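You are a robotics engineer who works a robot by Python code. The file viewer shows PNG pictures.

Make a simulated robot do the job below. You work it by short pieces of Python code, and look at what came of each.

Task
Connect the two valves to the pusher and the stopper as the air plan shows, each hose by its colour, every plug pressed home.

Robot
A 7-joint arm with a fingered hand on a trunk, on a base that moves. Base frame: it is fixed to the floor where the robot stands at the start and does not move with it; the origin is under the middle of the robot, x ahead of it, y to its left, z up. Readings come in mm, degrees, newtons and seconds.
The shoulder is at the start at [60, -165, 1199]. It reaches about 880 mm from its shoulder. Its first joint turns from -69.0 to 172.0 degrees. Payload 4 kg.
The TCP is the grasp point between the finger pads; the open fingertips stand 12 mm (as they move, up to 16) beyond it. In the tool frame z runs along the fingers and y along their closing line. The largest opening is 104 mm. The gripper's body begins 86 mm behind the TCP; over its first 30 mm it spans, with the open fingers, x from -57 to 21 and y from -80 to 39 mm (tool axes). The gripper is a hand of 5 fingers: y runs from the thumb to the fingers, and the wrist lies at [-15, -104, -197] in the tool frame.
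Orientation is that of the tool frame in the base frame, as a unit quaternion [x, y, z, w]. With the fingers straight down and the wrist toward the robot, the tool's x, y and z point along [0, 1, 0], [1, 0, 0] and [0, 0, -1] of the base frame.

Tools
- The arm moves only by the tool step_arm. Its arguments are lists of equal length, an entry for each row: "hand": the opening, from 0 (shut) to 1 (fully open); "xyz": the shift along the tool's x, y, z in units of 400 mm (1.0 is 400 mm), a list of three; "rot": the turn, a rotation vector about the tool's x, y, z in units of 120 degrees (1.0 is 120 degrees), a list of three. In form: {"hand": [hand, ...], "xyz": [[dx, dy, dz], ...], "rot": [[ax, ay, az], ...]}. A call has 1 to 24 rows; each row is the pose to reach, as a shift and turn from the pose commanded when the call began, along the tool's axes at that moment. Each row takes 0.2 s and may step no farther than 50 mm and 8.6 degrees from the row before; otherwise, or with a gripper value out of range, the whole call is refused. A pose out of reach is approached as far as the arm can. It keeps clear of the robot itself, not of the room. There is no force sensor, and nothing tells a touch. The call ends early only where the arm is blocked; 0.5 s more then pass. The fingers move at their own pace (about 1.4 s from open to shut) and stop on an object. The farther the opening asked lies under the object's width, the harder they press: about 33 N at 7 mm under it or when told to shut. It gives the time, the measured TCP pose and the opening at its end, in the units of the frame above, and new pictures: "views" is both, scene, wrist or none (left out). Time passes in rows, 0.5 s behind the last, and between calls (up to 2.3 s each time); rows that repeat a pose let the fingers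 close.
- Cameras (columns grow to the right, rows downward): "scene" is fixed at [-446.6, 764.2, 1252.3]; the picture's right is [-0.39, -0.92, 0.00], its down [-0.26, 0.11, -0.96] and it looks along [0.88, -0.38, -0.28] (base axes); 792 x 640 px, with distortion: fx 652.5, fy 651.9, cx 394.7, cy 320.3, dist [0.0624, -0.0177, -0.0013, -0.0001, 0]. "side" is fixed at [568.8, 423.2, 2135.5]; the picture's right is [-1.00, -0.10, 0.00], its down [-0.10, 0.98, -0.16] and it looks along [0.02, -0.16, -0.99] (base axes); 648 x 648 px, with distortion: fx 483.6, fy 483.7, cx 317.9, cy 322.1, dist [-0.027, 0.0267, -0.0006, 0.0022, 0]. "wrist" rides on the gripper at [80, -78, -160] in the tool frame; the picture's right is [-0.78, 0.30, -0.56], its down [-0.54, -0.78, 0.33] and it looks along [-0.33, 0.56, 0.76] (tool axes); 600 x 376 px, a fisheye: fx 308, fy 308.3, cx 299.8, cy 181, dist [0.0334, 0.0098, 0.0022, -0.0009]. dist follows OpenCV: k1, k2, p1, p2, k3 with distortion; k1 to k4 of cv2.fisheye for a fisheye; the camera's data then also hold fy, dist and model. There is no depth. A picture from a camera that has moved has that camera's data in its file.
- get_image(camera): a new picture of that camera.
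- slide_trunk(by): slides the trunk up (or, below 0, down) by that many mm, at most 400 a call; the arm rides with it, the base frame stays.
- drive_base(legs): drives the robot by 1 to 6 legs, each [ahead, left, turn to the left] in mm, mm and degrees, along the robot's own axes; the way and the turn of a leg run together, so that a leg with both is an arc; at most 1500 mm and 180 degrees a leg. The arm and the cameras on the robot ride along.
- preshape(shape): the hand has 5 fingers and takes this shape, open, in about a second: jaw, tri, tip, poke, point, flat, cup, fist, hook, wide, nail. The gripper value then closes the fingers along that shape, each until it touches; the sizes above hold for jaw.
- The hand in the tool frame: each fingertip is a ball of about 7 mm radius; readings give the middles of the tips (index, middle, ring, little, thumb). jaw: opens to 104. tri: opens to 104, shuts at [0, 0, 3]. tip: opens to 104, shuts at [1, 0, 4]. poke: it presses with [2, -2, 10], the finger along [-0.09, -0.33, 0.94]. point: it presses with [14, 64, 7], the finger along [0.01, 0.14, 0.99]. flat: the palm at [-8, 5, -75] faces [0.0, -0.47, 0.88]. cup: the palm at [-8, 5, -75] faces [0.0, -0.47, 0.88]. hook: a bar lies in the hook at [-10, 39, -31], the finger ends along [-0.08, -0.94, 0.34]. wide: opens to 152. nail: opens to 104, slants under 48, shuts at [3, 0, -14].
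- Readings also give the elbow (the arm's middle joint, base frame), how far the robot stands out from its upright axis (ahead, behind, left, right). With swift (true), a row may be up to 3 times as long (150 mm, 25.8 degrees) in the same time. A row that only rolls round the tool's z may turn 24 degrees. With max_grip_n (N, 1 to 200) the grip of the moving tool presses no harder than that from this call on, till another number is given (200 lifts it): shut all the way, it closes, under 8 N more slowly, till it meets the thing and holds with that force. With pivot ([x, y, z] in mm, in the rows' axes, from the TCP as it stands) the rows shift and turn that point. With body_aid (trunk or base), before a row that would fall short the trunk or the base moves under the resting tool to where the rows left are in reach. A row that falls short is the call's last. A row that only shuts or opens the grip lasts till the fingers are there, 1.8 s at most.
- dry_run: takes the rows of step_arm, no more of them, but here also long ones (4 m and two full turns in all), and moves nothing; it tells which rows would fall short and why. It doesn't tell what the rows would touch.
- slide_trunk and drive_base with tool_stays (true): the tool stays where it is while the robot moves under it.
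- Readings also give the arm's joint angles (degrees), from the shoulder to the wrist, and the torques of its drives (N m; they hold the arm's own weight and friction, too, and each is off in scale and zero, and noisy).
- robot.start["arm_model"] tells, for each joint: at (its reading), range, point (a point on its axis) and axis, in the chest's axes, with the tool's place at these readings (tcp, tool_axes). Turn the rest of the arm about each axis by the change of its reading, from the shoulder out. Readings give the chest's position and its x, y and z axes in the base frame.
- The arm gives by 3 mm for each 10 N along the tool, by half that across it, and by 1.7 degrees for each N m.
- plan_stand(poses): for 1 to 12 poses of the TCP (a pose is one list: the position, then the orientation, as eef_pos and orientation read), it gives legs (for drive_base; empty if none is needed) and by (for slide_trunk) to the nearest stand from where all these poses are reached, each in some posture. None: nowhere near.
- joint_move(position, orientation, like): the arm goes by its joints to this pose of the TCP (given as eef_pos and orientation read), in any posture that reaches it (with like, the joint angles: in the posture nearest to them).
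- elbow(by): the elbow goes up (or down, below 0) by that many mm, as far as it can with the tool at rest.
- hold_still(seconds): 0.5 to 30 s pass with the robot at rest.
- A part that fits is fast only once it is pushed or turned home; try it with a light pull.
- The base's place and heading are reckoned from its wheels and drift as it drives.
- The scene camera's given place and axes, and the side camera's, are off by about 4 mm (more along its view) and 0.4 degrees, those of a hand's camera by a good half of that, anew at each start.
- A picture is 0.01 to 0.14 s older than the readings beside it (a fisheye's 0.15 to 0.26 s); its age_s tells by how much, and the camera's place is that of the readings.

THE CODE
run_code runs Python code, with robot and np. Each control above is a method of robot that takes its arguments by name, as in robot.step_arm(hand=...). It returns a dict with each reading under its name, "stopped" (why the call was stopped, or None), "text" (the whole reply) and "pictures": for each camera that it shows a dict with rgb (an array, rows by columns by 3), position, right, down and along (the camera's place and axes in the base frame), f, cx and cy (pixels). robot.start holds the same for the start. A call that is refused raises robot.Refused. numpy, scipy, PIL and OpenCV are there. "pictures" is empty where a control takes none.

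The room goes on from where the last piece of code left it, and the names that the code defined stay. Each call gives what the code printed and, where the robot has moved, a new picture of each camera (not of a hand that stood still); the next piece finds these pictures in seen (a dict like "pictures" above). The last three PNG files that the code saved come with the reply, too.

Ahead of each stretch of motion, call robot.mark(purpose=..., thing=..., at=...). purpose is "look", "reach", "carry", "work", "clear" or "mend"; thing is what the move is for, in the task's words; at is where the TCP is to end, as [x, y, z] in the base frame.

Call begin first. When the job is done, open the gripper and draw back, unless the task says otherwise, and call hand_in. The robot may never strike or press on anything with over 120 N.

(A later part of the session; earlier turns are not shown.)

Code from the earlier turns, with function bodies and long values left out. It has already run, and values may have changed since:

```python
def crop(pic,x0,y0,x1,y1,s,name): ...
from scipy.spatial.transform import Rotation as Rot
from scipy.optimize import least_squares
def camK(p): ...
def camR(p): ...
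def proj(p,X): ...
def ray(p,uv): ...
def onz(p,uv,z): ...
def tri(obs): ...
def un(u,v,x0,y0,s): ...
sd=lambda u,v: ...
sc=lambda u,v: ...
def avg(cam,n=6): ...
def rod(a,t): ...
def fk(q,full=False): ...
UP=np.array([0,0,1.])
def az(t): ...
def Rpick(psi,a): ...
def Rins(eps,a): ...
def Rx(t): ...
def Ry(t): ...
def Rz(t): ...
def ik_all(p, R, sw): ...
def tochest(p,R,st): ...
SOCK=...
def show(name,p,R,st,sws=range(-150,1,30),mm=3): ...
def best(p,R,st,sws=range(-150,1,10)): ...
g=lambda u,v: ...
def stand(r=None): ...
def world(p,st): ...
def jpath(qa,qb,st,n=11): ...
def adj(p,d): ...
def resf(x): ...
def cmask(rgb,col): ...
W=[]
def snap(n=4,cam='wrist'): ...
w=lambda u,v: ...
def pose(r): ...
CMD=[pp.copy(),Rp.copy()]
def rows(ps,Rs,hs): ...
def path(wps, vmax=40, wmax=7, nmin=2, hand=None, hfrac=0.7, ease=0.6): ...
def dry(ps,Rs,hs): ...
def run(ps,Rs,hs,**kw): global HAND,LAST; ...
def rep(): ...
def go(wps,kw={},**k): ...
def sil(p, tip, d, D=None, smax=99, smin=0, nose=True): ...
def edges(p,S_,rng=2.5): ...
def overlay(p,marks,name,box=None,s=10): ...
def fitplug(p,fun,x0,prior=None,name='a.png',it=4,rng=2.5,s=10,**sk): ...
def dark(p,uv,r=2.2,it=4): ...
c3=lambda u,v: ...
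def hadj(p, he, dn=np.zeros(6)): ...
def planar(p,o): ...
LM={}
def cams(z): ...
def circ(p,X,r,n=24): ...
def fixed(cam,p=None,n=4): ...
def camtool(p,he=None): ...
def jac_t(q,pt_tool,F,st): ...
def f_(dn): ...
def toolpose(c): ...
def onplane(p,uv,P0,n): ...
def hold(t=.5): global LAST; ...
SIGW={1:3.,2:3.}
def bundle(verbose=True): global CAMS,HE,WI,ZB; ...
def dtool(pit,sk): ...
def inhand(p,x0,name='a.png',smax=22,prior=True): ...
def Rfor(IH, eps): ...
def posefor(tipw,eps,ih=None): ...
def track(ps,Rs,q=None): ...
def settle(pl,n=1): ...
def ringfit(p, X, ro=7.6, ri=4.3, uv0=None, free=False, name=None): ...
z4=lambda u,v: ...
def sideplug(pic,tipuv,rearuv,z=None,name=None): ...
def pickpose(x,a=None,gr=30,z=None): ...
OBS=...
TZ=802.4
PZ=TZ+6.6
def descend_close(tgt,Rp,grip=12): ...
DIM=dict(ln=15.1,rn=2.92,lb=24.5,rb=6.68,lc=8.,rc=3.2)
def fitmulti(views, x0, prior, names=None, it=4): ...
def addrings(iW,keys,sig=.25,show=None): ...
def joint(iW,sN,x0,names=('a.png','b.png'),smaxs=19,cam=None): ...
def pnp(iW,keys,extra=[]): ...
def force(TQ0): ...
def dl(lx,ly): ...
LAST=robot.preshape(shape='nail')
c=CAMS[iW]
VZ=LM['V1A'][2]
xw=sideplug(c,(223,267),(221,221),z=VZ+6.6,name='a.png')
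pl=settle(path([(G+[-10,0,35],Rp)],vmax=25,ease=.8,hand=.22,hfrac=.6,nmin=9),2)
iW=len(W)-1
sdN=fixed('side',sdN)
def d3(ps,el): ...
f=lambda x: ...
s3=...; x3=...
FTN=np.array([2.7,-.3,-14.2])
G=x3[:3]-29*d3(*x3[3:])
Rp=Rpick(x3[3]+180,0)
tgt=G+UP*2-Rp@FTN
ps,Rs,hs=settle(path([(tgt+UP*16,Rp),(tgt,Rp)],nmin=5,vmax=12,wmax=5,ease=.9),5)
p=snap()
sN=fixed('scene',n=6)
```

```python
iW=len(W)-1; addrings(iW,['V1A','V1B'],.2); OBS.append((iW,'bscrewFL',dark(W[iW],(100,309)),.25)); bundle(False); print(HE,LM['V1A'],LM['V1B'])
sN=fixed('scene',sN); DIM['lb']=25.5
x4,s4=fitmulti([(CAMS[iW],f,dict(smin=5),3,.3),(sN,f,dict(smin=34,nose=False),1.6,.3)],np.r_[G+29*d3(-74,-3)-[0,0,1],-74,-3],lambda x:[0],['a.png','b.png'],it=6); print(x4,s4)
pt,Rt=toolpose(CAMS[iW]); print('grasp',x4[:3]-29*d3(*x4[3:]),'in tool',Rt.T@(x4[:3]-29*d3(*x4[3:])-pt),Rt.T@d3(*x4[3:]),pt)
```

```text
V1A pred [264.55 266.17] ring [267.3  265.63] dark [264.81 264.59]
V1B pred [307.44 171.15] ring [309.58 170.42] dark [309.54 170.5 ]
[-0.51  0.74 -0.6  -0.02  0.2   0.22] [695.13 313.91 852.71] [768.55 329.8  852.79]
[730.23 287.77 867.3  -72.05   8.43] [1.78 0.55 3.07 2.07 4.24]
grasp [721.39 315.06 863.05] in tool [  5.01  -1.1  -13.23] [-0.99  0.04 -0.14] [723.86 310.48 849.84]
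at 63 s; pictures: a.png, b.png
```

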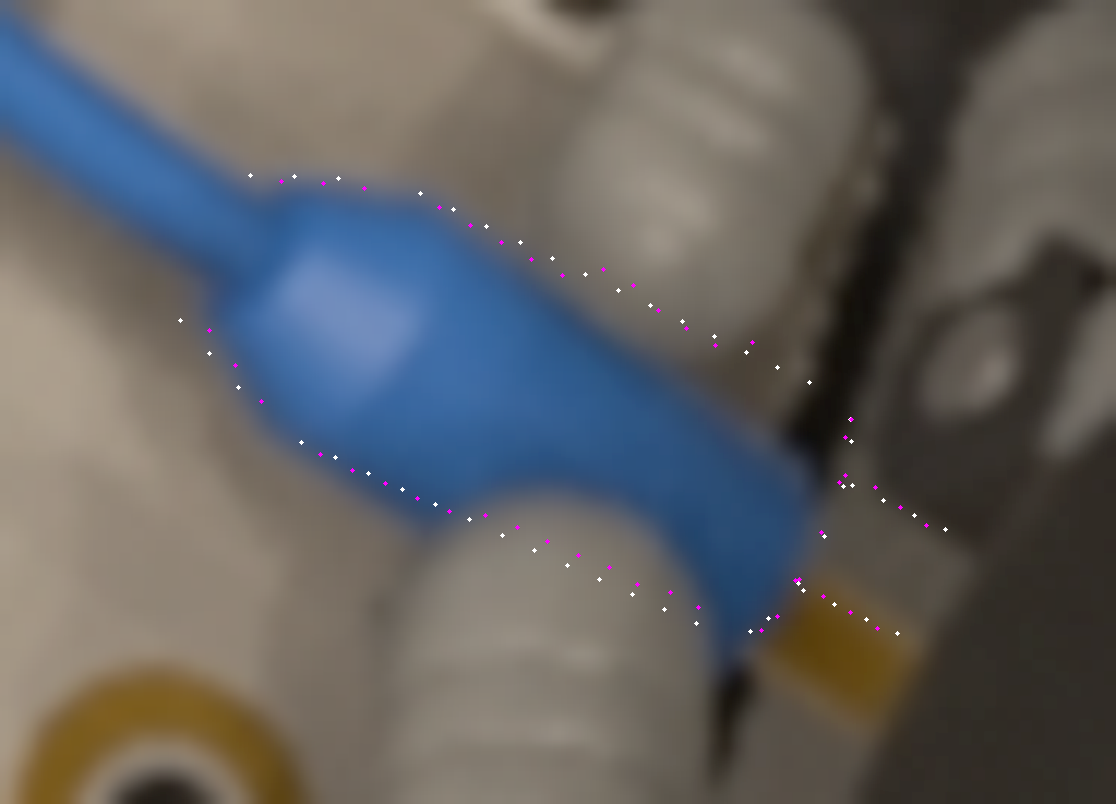

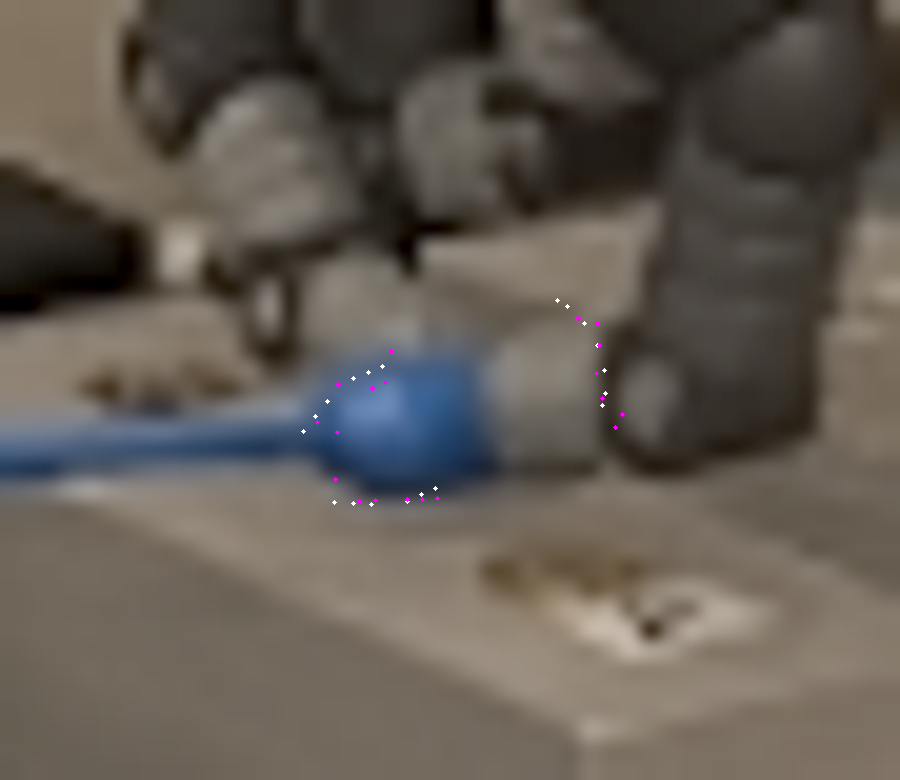

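```python
c=CAMS[iW]; rear,_=tri([(c,un(268,293,240,180,8)),(sN,un(318,572,350,295,16))]); print(rear,_)
def f0(x):
    t,d=f(x); return np.r_[proj(c,t-d*48.5)[0]-un(268,293,240,180,8),proj(sN,t-d*48.5)[0]-un(318,572,350,295,16),proj(c,t-d*8)[0]-un(690,575,240,180,8),(x[3]+74)/4,(x[4]+5)/6]
x0=least_squares(f0,x3).x; print(x0)
x4,s4=fitmulti([(c,f,dict(smin=7),1.8,.3),(sN,f,dict(smin=38,nose=False),1.2,.3)],x0,lambda x:[0],['a.png','b.png'],it=4); print(x4,s4)
print('grasp',x4[:3]-29*d3(*x4[3:]),'in tool',Rt.T@(x4[:3]-29*d3(*x4[3:])-pt),Rt.T@d3(*x4[3:]))
```

```text
[714.44 332.42 864.11] [array([-0.2, -0.4]), array([ 0.1, -0. ])]
[725.24 285.17 864.34 -76.38  -0.7 ]
[723.18 286.72 867.52 -81.44   7.8 ] [1.61 0.45 2.52 2.1  3.43]
grasp [718.9  315.13 863.59] in tool [  5.75  -3.48 -13.78] [-0.98 -0.13 -0.13]
at 63 s; pictures: a.png, b.png
```

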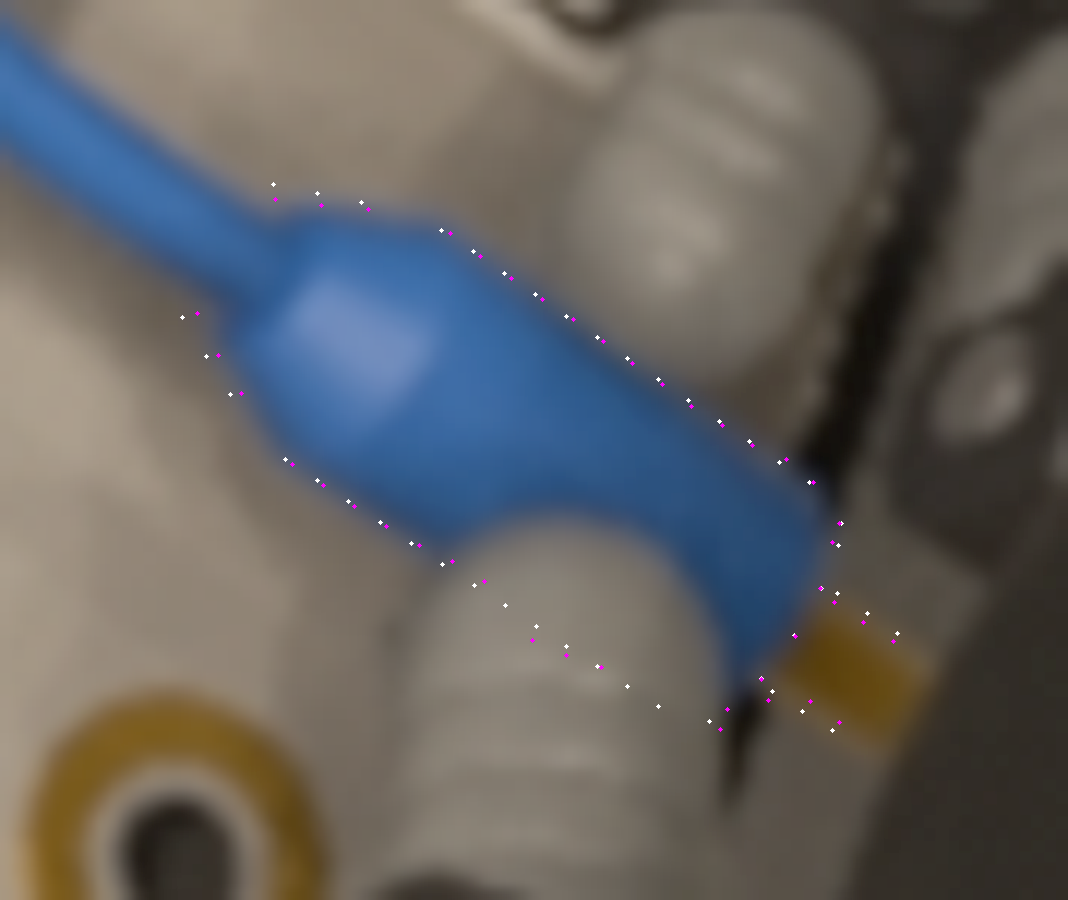

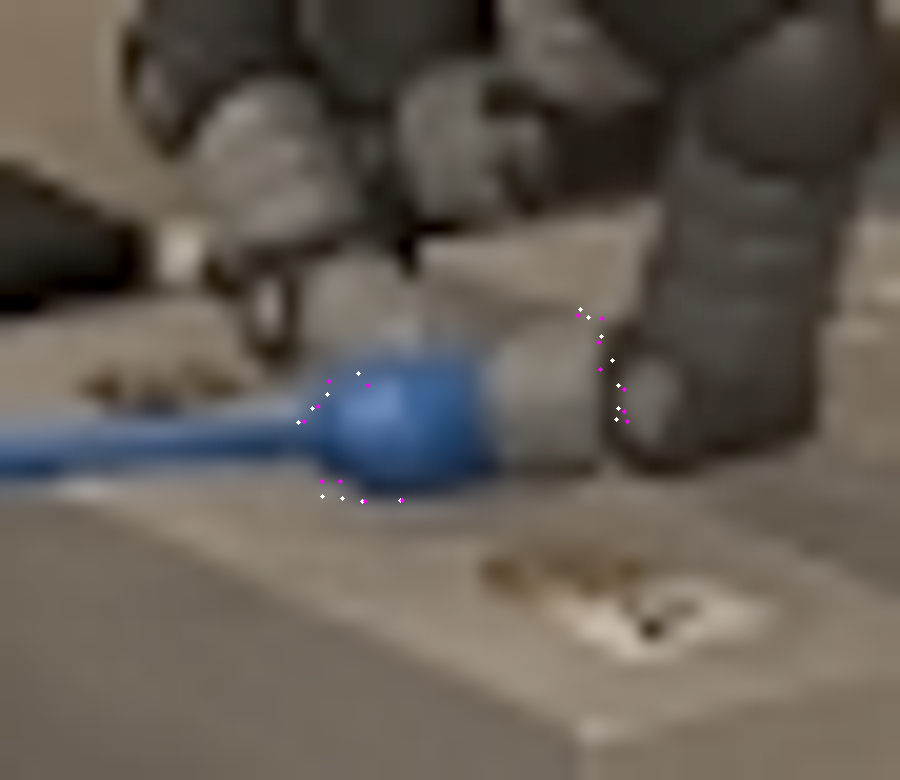

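```python
st=stand()
def npick(G,psi): R=Rpick(psi,0); return np.array([G[0],G[1],TZ+9.5])-R@FTN,R
for P_ in ([562,186],[487,215],[572,-228],[560,310],[510,400],[560,420],[640,-100]):
    o=[]
    for ps_ in (-80,-55,-30):
        for z in (1300,1200):
            s2=list(st); s2[3]=z; m,sw,q=best(*npick(P_,ps_),s2,range(-170,1,5)); o.append(round(m))
    print(P_,o,q)
for P_ in ([420,610],[385,660],[432,368],[376,790]):
    o=[]
    for z in (1300,1200):
        s2=list(st); s2[3]=z; m,sw,q=best(*npick(P_,110),s2,range(-170,1,5)); o.append(round(m))
    print(P_,o)
def nins(k,eps,tau,hh=21): R=Rins(eps,tau); return LM[k]+[0,0,hh]-R@FTN,R
for k in SOCK:
    print(k,[(e,[round(best(*nins(k,e,16),[*st[:3],z],range(-150,1,5))[0]) for z in (1300,1200)]) for e in (-15,0,15,35,62)])
```

```text
[562, 186] [38, 33, 30, 29, 22, 24] [  85.77   24.2  -122.7   107.14   97.35  -88.57 -146.27]
[487, 215] [39, 31, 33, 32, 26, 25] [  82.63   17.77 -121.7   114.35   97.56  -86.27 -132.21]
[572, -228] [1, -3, 11, 5, 22, 17] [-29.3   81.81  -1.94 107.05  55.47 -95.85 154.71]
[560, 310] [37, 37, 30, 29, 21, 26] [  84.94    3.9  -120.39   89.42  107.43  -89.18 -146.08]
[510, 400] [25, 28, 18, 21, 13, 15] [  75.25   -8.11 -110.03   78.29  103.03  -97.98 -139.64]
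[560, 420] [19, 24, 12, 17, 9, 12] [  74.65  -10.98 -108.29   65.15  101.13 -101.95 -149.4 ]
[640, -100] [7, 13, 0, -1, 10, 5] [  37.58   67.68  -61.7   103.74   58.36 -110.02  166.21]
[420, 610] [0, -1]
[385, 660] [-12, -11]
[432, 368] [30, 15]
[376, 790] [-99, -99]
V1A [(-15, [44, 27]), (0, [42, 26]), (15, [44, 27]), (35, [43, 35]), (62, [14, 17])]
V1B [(-15, [50, 39]), (0, [54, 37]), (15, [56, 40]), (35, [35, 37]), (62, [16, 13])]
V2A [(-15, [40, 23]), (0, [40, 23]), (15, [44, 27]), (35, [34, 34]), (62, [11, 14])]
V2B [(-15, [51, 35]), (0, [52, 35]), (15, [56, 40]), (35, [29, 27]), (62, [14, 11])]
OUT [(-15, [56, 40]), (0, [60, 44]), (15, [41, 41]), (35, [23, 20]), (62, [-99, 9])]
IN [(-15, [65, 55]), (0, [43, 36]), (15, [19, 20]), (35, [-99, 11]), (62, [-99, -99])]
SHUT [(-15, [40, 23]), (0, [44, 27]), (15, [43, 35]), (35, [21, 18]), (62, [13, 6])]
OPEN [(-15, [51, 35]), (0, [51, 43]), (15, [29, 20]), (35, [17, 9]), (62, [-99, 9])]
at 63 s; pictures: none, as the robot has not moved
```

```python
robot.mark(purpose="mend",thing="blue hose's plug, off valve 1 onto the table",at=[522,400,800])
R1=CMD[1].copy(); pe_,R2=npick([522,400],100)
pl=path([(CMD[0]+[0,0,25],R1),([660,350,960],R1),([570,390,950],R2),(pe_+[0,0,22],R2)],vmax=25,ease=.8); print(len(pl[0]),dry(*pl)[:40])
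run(*pl); print(LAST['fingertips'])
p=snap(); crop(p,240,180,380,310,8,'b.png'); sN=fixed('scene',n=6); crop(sN,345,360,405,410,16,'c.png'); sdN=fixed('side',n=6); crop(sdN,270,300,420,510,5,'a.png')
```

```text
20 every row is in reach
fingertips at the 
eef [521.6 397.  821.4] err [-1.16 -0.39  1.7 ] [0.24 0.1  0.14] w 8.1 tips [2.9, 10.6, -14.2] [1.4, -13.7, -15.8] 
 q [18.5, 11.9, -75.0, 107.1, -15.1, -91.7, 76.1] tq [7.52, -2.85, 3.47, 6.52, -0.72, 0.2, 0.0] chest z 1299.2
[[2.9, 10.6, -14.2], [-9.2, -1.6, -58.8], [-25.7, -3.4, -65.8], [-37.1, -5.3, -71.4], [1.4, -13.7, -15.8]]
at 68 s; pictures: scene, wrist, side, b.png, c.png, a.png
```

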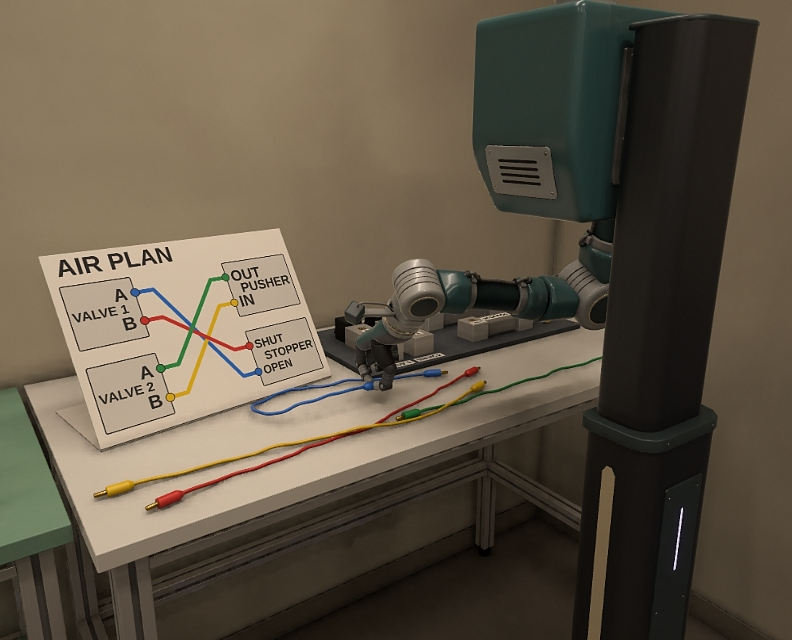

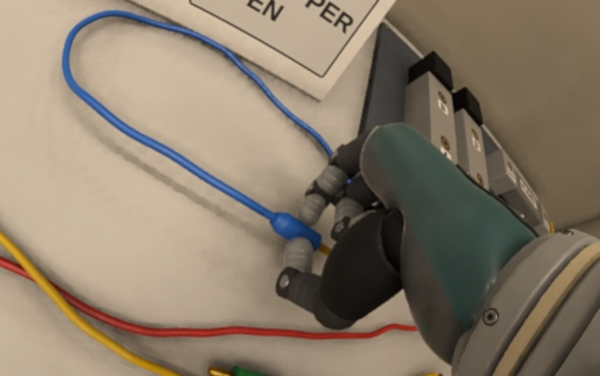

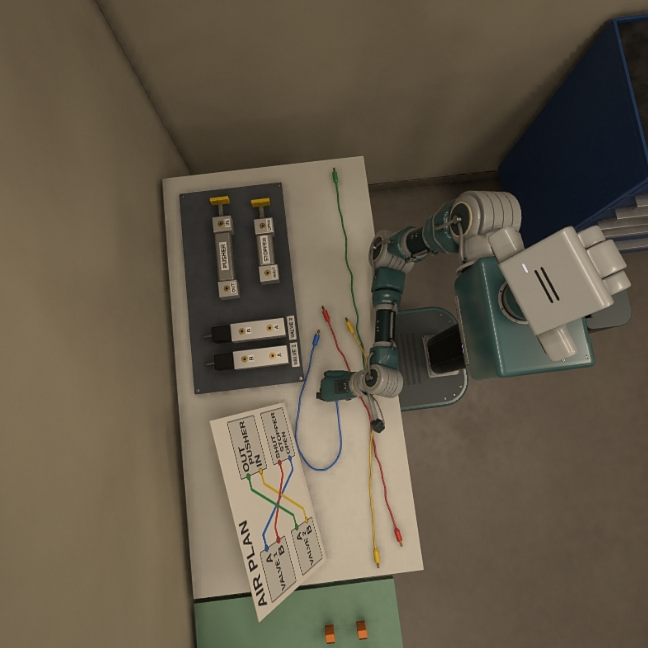

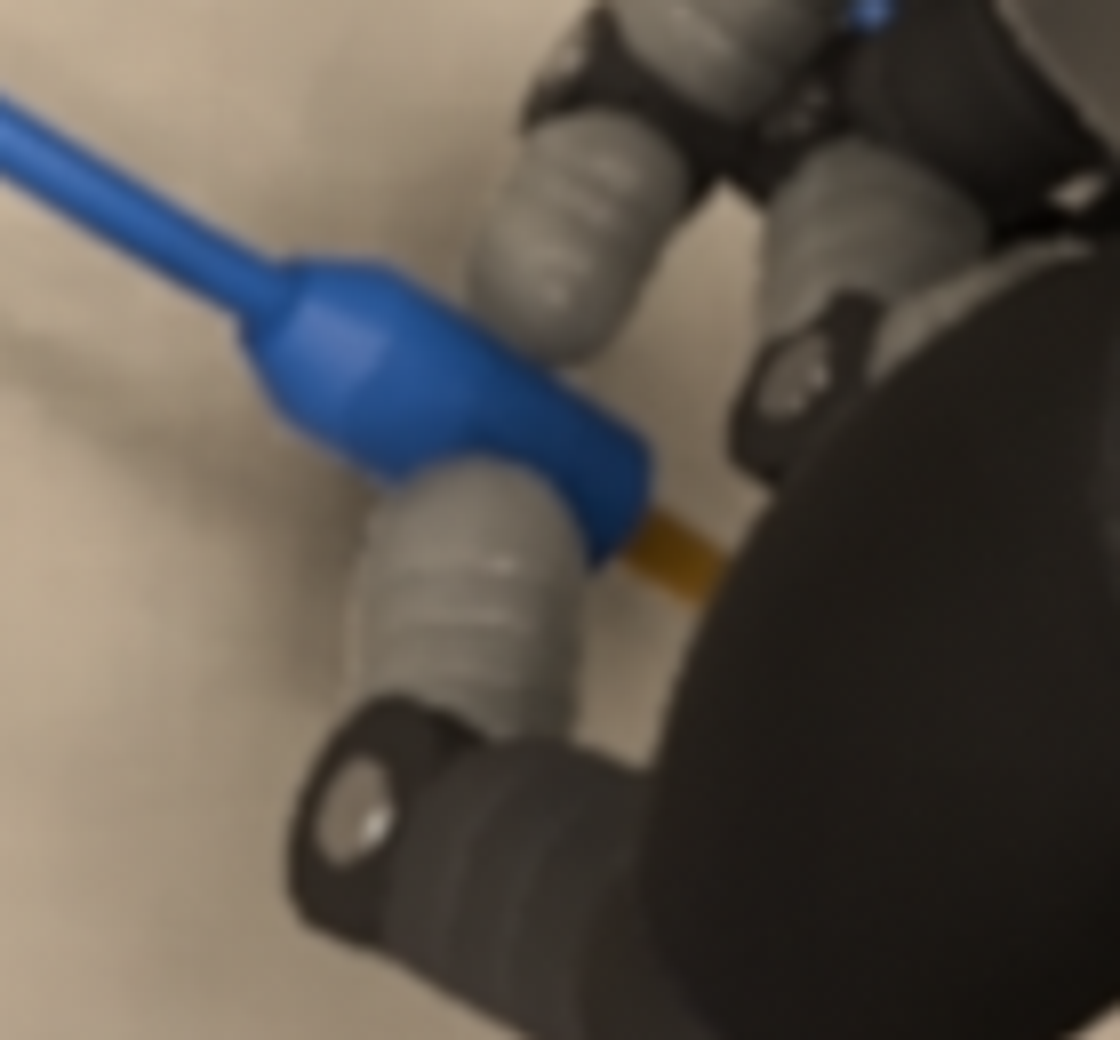

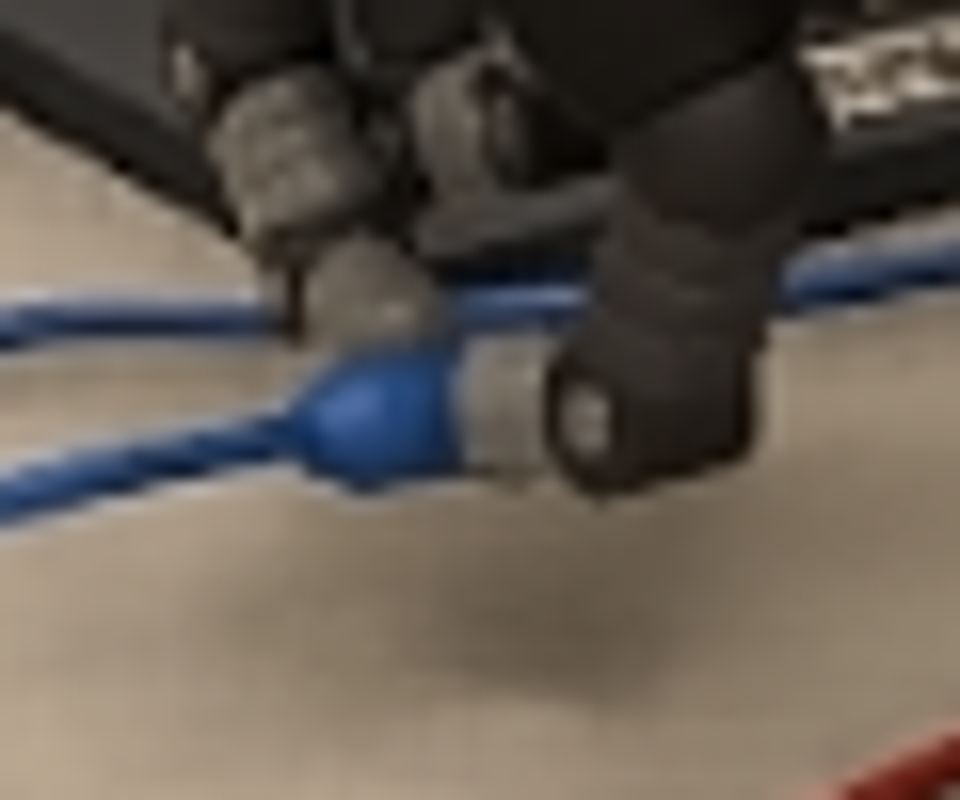

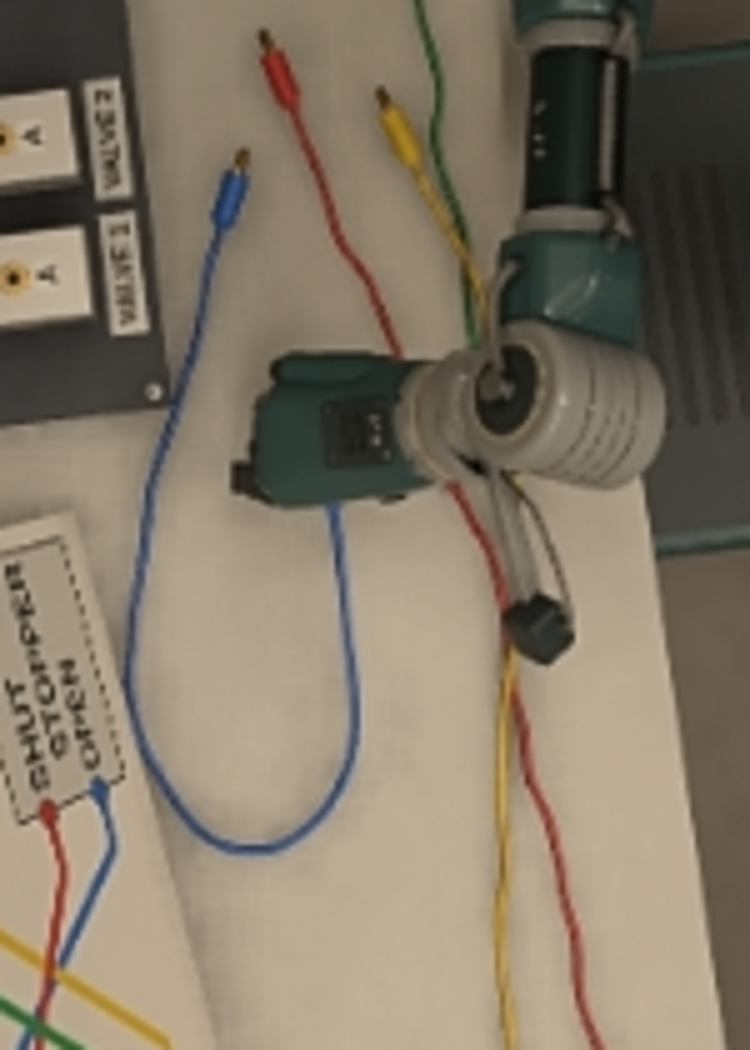

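```python
TQ0=np.array(LAST['joint torques'])
pl=settle(path([(np.r_[CMD[0][:2],798.],CMD[1])],vmax=6,ease=.8),1)
run(*pl,max_grip_n=22); print(LAST['fingertips'],force(TQ0))
p=snap(); crop(p,240,180,380,310,8,'b.png'); sN=fixed('scene',n=6); crop(sN,345,370,405,420,16,'c.png')
```

```text
eef [523.4 395.9 798.4] err [ 0.64 -1.49  0.4 ] [0.24 0.1  0.14] w 6.9 tips [3.3, 9.7, -12.9] [0.6, -14.6, -15.3] 
 q [18.4, 12.3, -76.0, 103.8, -15.5, -88.4, 78.1] tq [6.97, -2.67, 3.3, 6.31, -0.7, -0.03, -0.01] chest z 1298.9
[[3.3, 9.7, -12.9], [-9.2, -1.6, -58.8], [-25.7, -3.4, -65.8], [-37.1, -5.3, -71.4], [0.6, -14.6, -15.3]] [ 0.4  1.  -0.1]
at 69 s; pictures: scene, wrist, side, b.png, c.png
```

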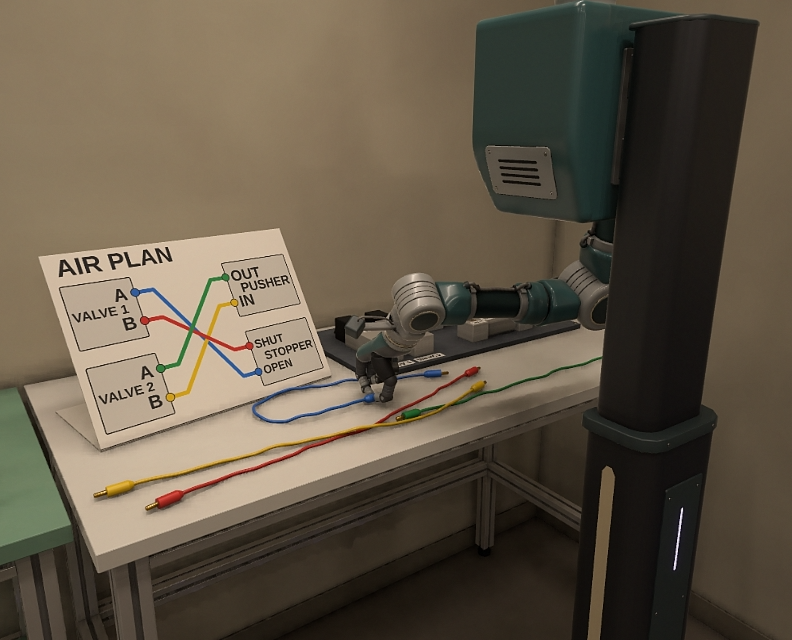

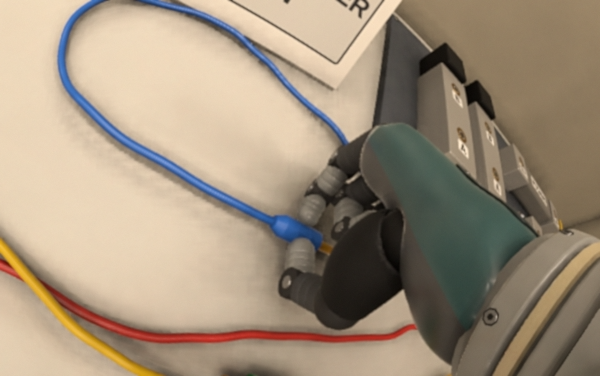

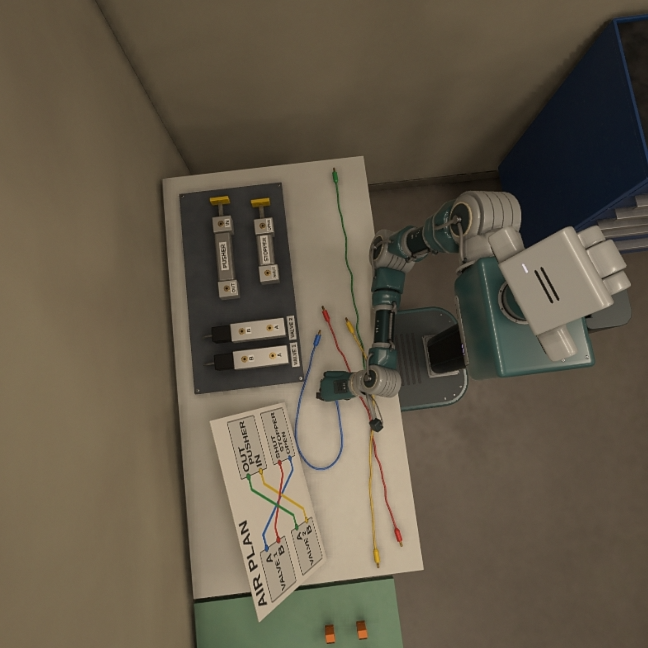

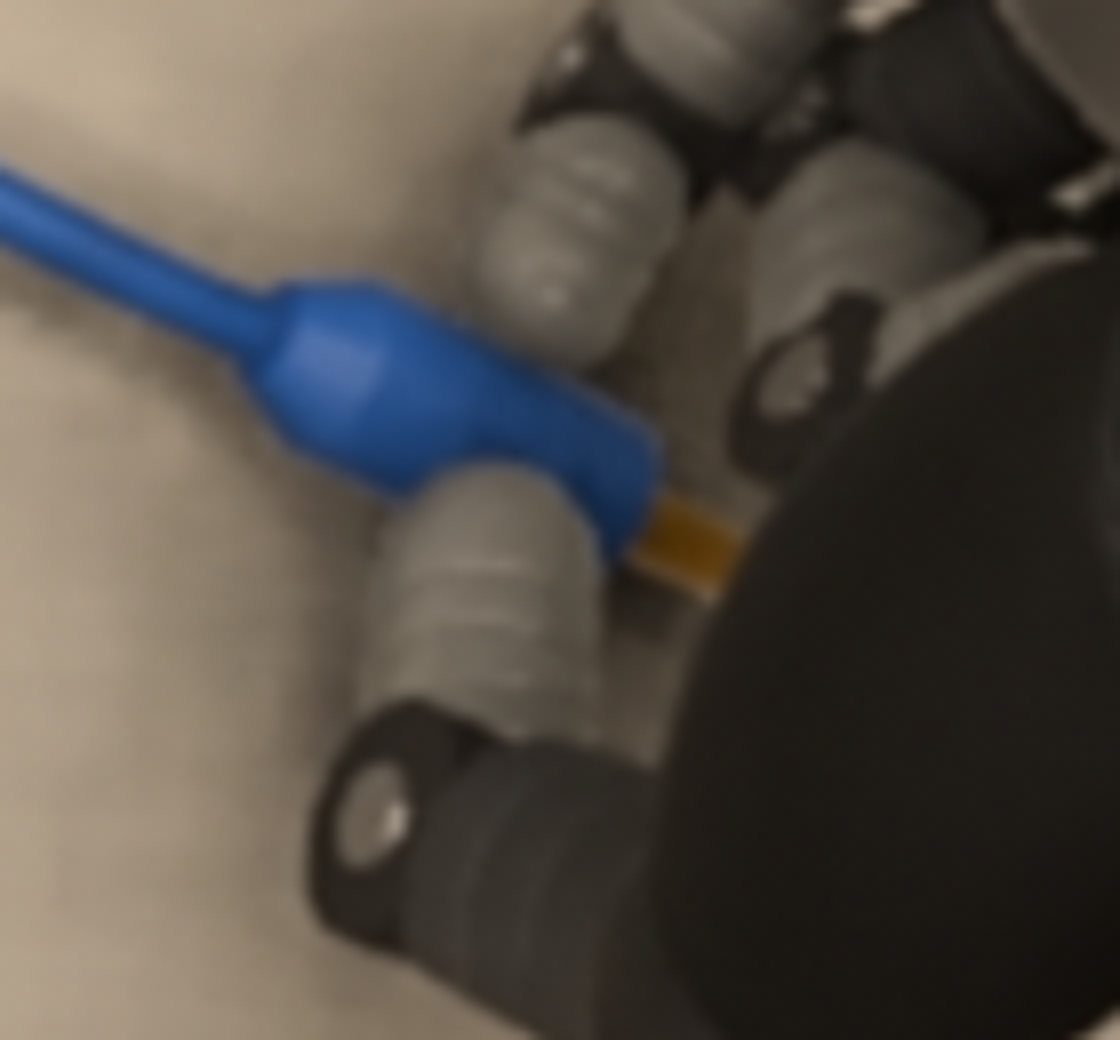

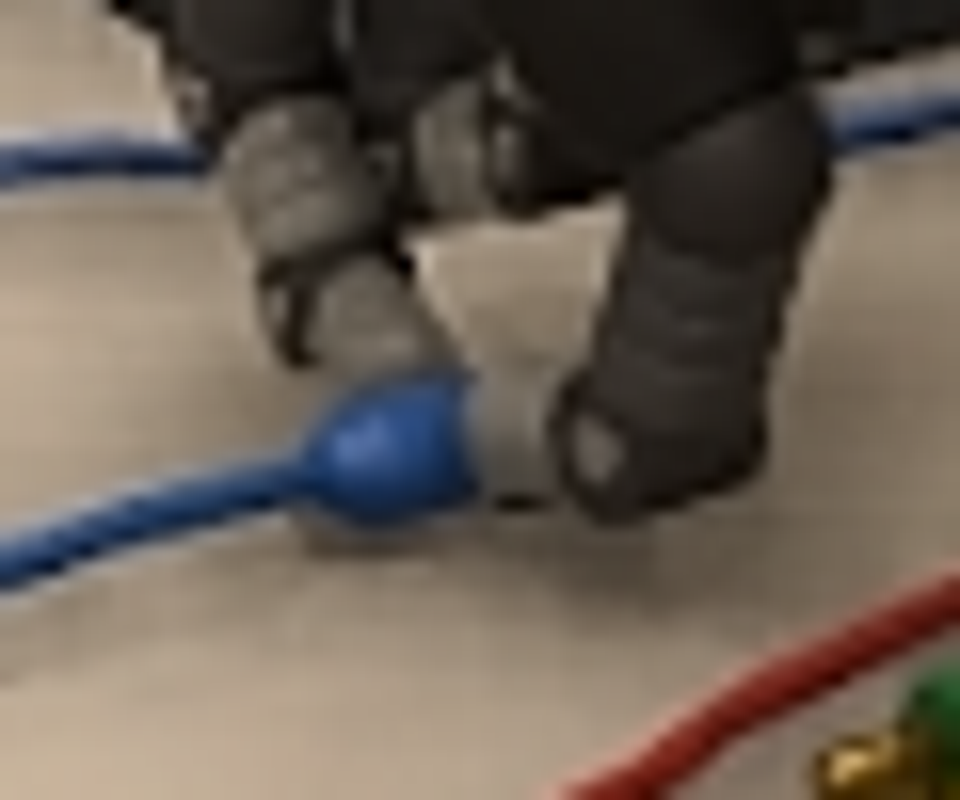

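```python
sdY=fixed('side',sdN)
xy=sideplug(sdY,un(380,90,270,300,5),un(411,168,270,300,5),z=PZ+1)
robot.mark(purpose="clear",thing="blue hose's plug",at=(CMD[0]+[0,0,40]).tolist())
p0=CMD[0].copy(); R0=CMD[1].copy()
run(np.array([p0+[0,0,-1.5],p0+[0,0,-1.5],p0+[0,0,2],p0+[0,0,14]]),np.array([R0]*4),[.22]*4,max_grip_n=10)
GRN=33.
G=np.array([xy[0],xy[1],0])-az(xy[2])*GRN; tgt,Rp=npick(G,xy[2]); pre=tgt+UP*35-az(xy[2])*8
robot.mark(purpose="reach",thing="yellow hose's plug",at=tgt.tolist())
pl=settle(path([([520,385,850],Rpick(85,0)),([505,300,860],Rpick(20,0)),(pre,Rp)],vmax=30,wmax=12,ease=.6,hand=.19),1); t=dry(*pl); print(len(pl[0]),t)
if t.startswith('every'):
    run(*pl); p=snap(); crop(p,200,170,380,320,6,'b.png')
```

```text
fit rms px 0.21 n 54 / 54
[507.77 186.86 810.  ] -63.77797651383478 [509.1  185.36 -62.01]
eef [523.  399.1 811.9] err [ 0.24  1.71 -0.1 ] [0.24 0.1  0.14] w 23.1 tips [2.0, 19.3, -14.0] [2.6, -19.7, -15.9] 
 q [18.6, 11.9, -75.4, 105.9, -15.1, -90.7, 76.9] tq [8.2, -2.94, 3.55, 6.65, -0.68, 0.06, -0.04] chest z 1298.8
26 would fall short: row 6, 7, 8, 9, 10, 11, 12, 13 (row 6: the arm would meet the robot's body; short by 17.0 mm and 13.0 degrees; another posture of the arm reaches the last pose; with body_aid the robot looks for a place from which the rows are in reach)
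fingertips at the last pose, as now bent (base frame): [[473.0, 213.0, 847.0], [488.0, 233.0, 881.0], [482.0, 248.0, 891.0], [477.0, 260.0, 898.0], [507.0, 231.0, 848.0]]
at 71 s; pictures: scene, wrist, side
```

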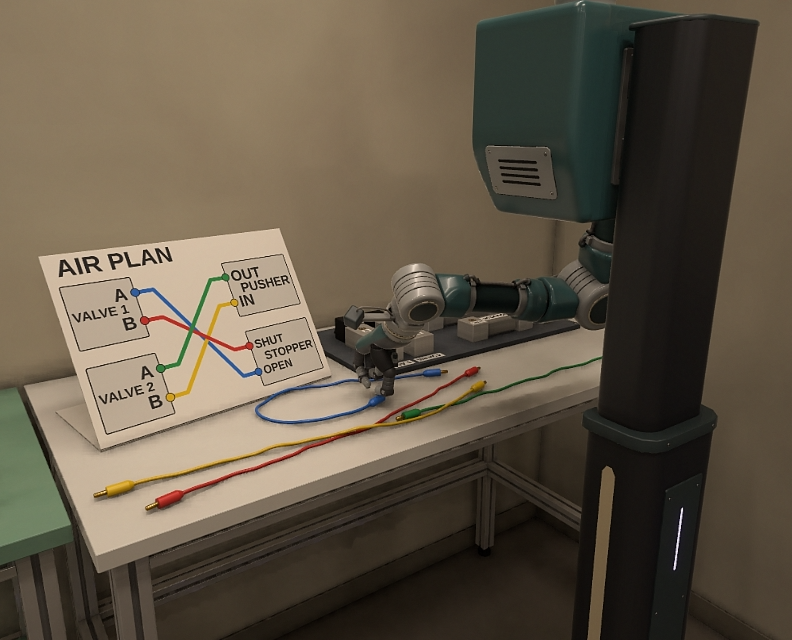

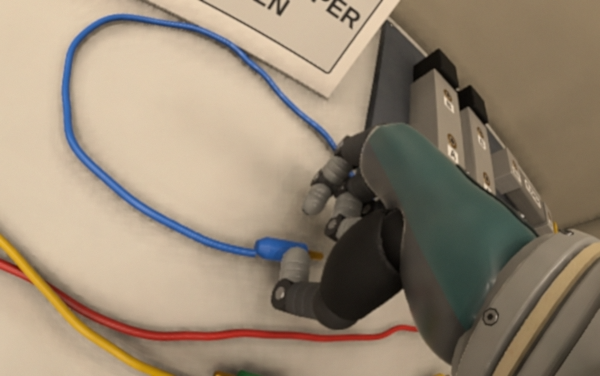

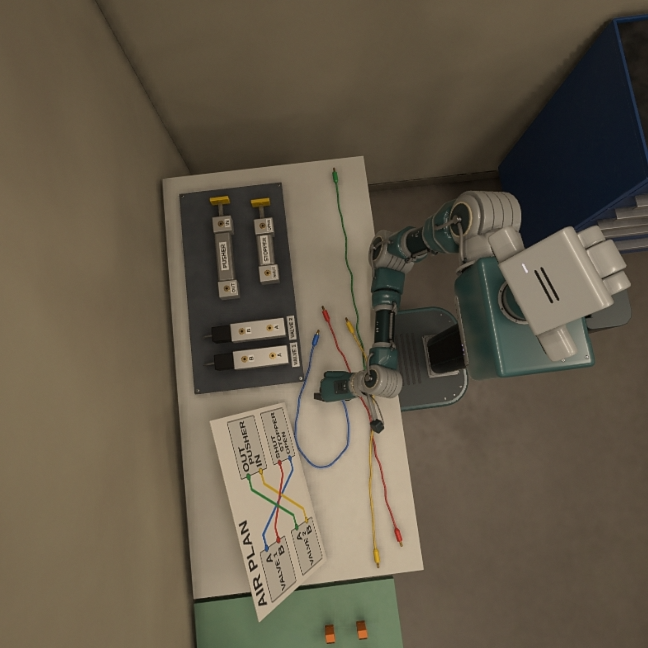

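```python
st=stand(); m,sw,q=best(pre,Rp,st,range(-170,1,5)); print(m,sw,q); jpath(LAST['joint angles'],q,st,9)
# alternative: rows that move right first and turn later
for wps in ([([530,380,850],Rpick(100,0)),([545,270,865],Rpick(40,0)),(pre,Rp)],[([540,370,850],Rpick(95,0)),([590,260,880],Rpick(20,0)),(pre,Rp)]):
    pl=settle(path(wps,vmax=30,wmax=7,ease=.3,hand=.19),1); print(len(pl[0]),dry(*pl)[:260])
```

```text
34.096967819097344 -95 [  67.59   26.22 -112.21  102.82   95.83  -80.9  -119.34]
0.0 tcp [522. 398. 814.] cam [431. 462. 974.] wr [ 422.  364. 1011.] el [415.  45. 981.]
0.1 tcp [504. 380. 800.] cam [397. 440. 952.] wr [ 434.  361. 1011.] el [448.  41. 996.]
0.2 tcp [494. 354. 792.] cam [377. 395. 943.] wr [ 447.  356. 1011.] el [ 478.   37. 1014.]
0.4 tcp [493. 325. 790.] cam [379. 340. 948.] wr [ 463.  350. 1010.] el [ 506.   33. 1035.]
0.5 tcp [496. 298. 792.] cam [404. 287. 964.] wr [ 482.  341. 1011.] el [ 532.   28. 1059.]
0.6 tcp [500. 273. 796.] cam [448. 245. 982.] wr [ 502.  330. 1013.] el [ 555.   22. 1085.]
0.8 tcp [501. 252. 803.] cam [500. 217. 995.] wr [ 525.  317. 1016.] el [ 574.   15. 1113.]
0.9 tcp [497. 235. 815.] cam [552. 200. 999.] wr [ 549.  303. 1022.] el [ 590.    8. 1142.]
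1.0 tcp [489. 224. 833.] cam [595. 190. 993.] wr [ 574.  286. 1030.] el [ 603.    0. 1173.]
26 would fall short: row 7, 8, 9, 10, 11, 12, 13 (row 7: the arm would meet the robot's body; short by 10.0 mm and 13.0 degrees; another posture of the arm reaches the last pose; with body_aid the robot looks for a place from which the rows are in reach)
fingerti
26 would fall short: row 6, 7, 8, 9, 10, 11, 12, 13 (row 6: the arm would meet the robot's body; short by 3.0 mm and 3.0 degrees; another posture of the arm reaches the last pose; with body_aid the robot looks for a place from which the rows are in reach)
fingert
at 72 s; pictures: scene, wrist, side
```

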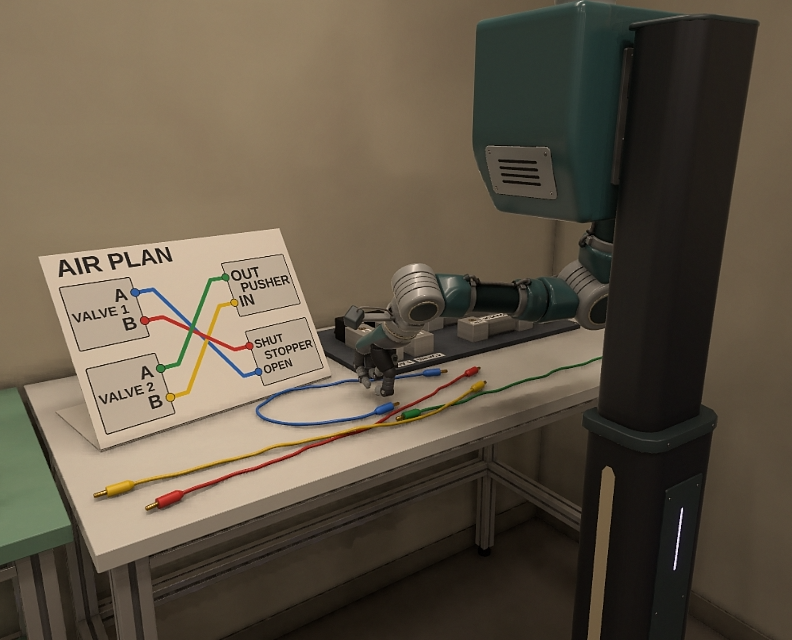

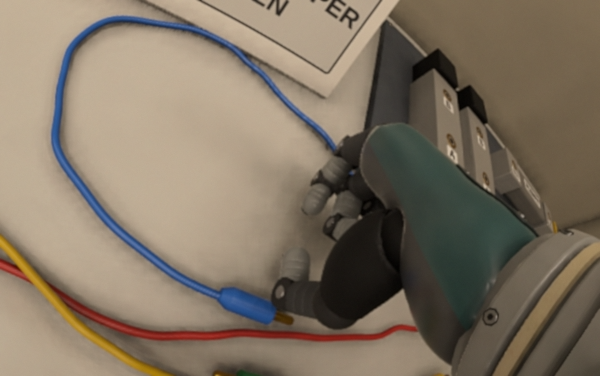

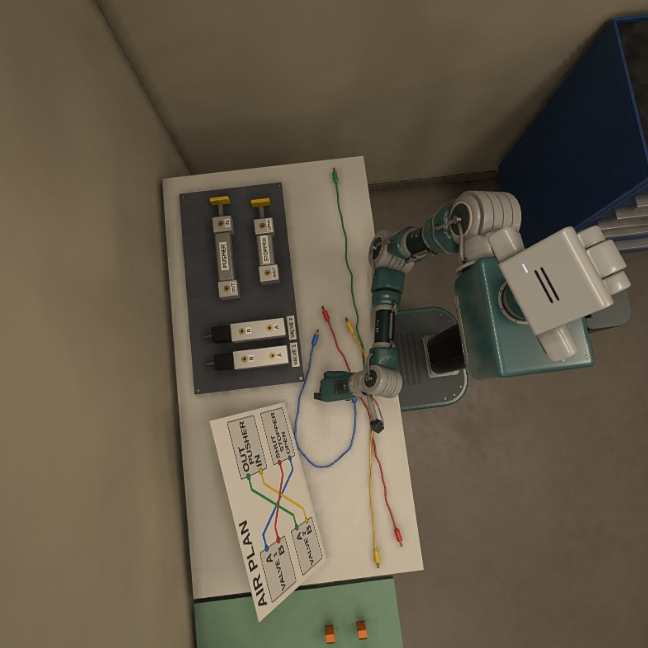

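```python
def tilt(R,azd,deg): return rod(np.cross(-UP,az(azd)),np.radians(deg))@R   # lean the fingers toward heading azd
def camclear(q):
    p_,R_,ps,axs=fk(q,True); c=p_+R_@np.array([84,-85,-170.]); a_,b_=ps[3],ps[5]; t=np.clip((c-a_)@(b_-a_)/((b_-a_)@(b_-a_)),0,1); return np.linalg.norm(c-a_-t*(b_-a_))
for q6 in (-90,-75,-60,-45):
    print(q6,[round(camclear([20,12,-75,105,0,q6,q7])) for q7 in range(-90,91,15)])
for tl,azd in ((20,90),(30,90),(40,90),(30,60),(40,60)):
    wps=[([520,385,850],tilt(Rpick(85,0),azd,tl*.4)),([520,330,875],tilt(Rpick(25,0),azd,tl)),([500,265,860],tilt(Rpick(-25,0),azd,tl*.6)),(pre,Rp)]
    pl=settle(path(wps,vmax=30,wmax=7.5,ease=.3,hand=.19),1); print(tl,azd,len(pl[0]),dry(*pl)[:150])
```

```text
-90 [40, 47, 62, 79, 93, 102, 104, 104, 104, 104, 104, 104, 104]
-75 [63, 67, 77, 88, 98, 103, 104, 104, 104, 104, 104, 104, 104]
-60 [83, 85, 90, 96, 102, 104, 104, 104, 104, 104, 104, 104, 104]
-45 [96, 97, 99, 102, 104, 104, 104, 104, 104, 104, 104, 104, 104]
20 90 24 would fall short: row 12, 13, 14, 15, 16, 17, 18, 19, 20, 21, 22, 23, 24 (row 12: the arm would meet the robot's body; short by 7.0 mm and 6.0 degrees
30 90 25 would fall short: row 8, 9, 10, 11, 12, 13 (row 8: the arm would meet the robot's body; short by 23.0 mm and 16.0 degrees; another posture of the arm 
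40 90 26 would fall short: row 8, 9, 10, 11, 12, 13 (row 8: joint 6, 7 at its end (1 is at the shoulder); short by 7.0 mm and 5.0 degrees; another posture of t
30 60 25 would fall short: row 8, 9, 10, 11, 12, 13 (row 8: the arm would meet the robot's body; short by 4.0 mm and 3.0 degrees; another posture of the arm re
40 60 26 would fall short: row 9, 10, 11, 12, 13 (row 9: the arm would meet the robot's body; short by 16.0 mm and 11.0 degrees; another posture of the arm rea
at 72 s; pictures: scene, wrist, side
```

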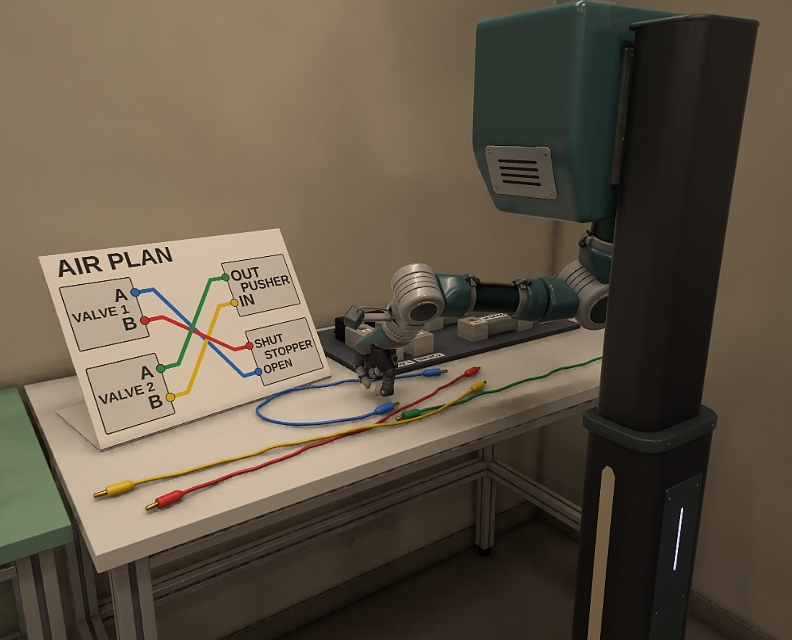

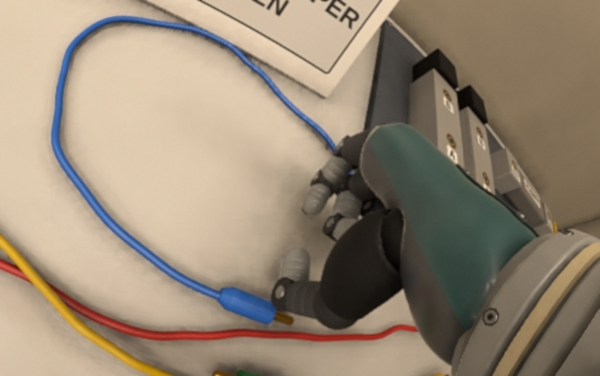

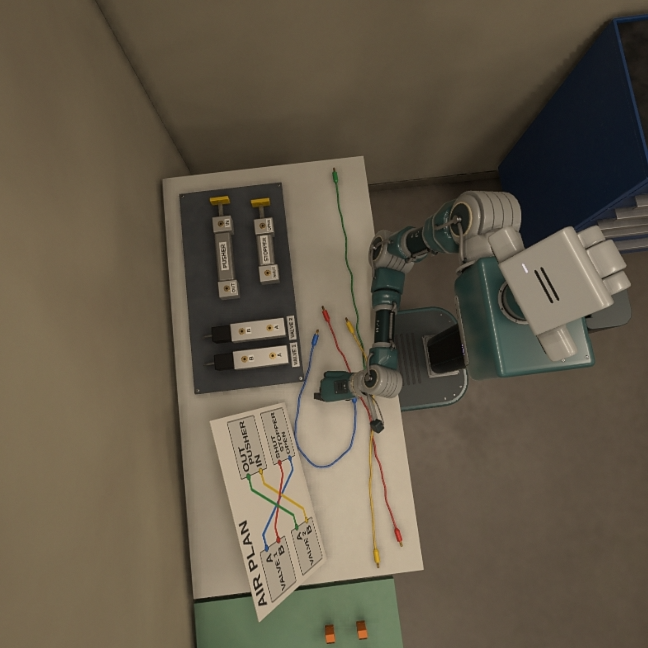

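```python
def jmove(p_,R_,q=None):
    global LAST
    if q is None: q=best(p_,R_,stand(),range(-170,1,5))[2]
    LAST=robot.joint_move(position=np.array(p_).tolist(),orientation=Rot.from_matrix(R_).as_quat().tolist(),like=np.array(q).tolist())
    CMD[0]=np.array(p_,float); CMD[1]=R_.copy()
    if LAST['stopped']: print('STOPPED',LAST['text'])
    rep()
run(*path([([520,380,868],Rpick(88,0))],vmax=25,hand=.19,ease=.3))
pre=tgt+UP*62-az(xy[2])*10
jmove(pre,Rp)
p=snap(); crop(p,200,170,380,320,6,'b.png')
```

```text
eef [520.5 380.6 868.4] err [0.5 0.6 0.4] [0.33 0.16 0.06] w 19.6 tips [3.0, 17.2, -13.3] [1.6, -18.5, -15.7] 
 q [17.6, 9.3, -71.9, 113.7, -17.9, -106.3, 79.9] tq [8.02, -4.38, 2.82, 6.01, -0.65, 0.12, -0.06] chest z 1299.4
eef [487.4 226.  861. ] err [0.01 0.43 1.3 ] [ 0.1  -0.06  0.16] w 19.6 tips [3.0, 17.2, -13.3] [1.6, -18.5, -15.7] 
 q [70.3, 27.2, -111.2, 107.0, 97.7, -82.3, -116.8] tq [13.26, 0.57, 6.28, 3.05, 0.66, -0.28, -0.02] chest z 1298.9
at 78 s; pictures: scene, wrist, side, b.png
```

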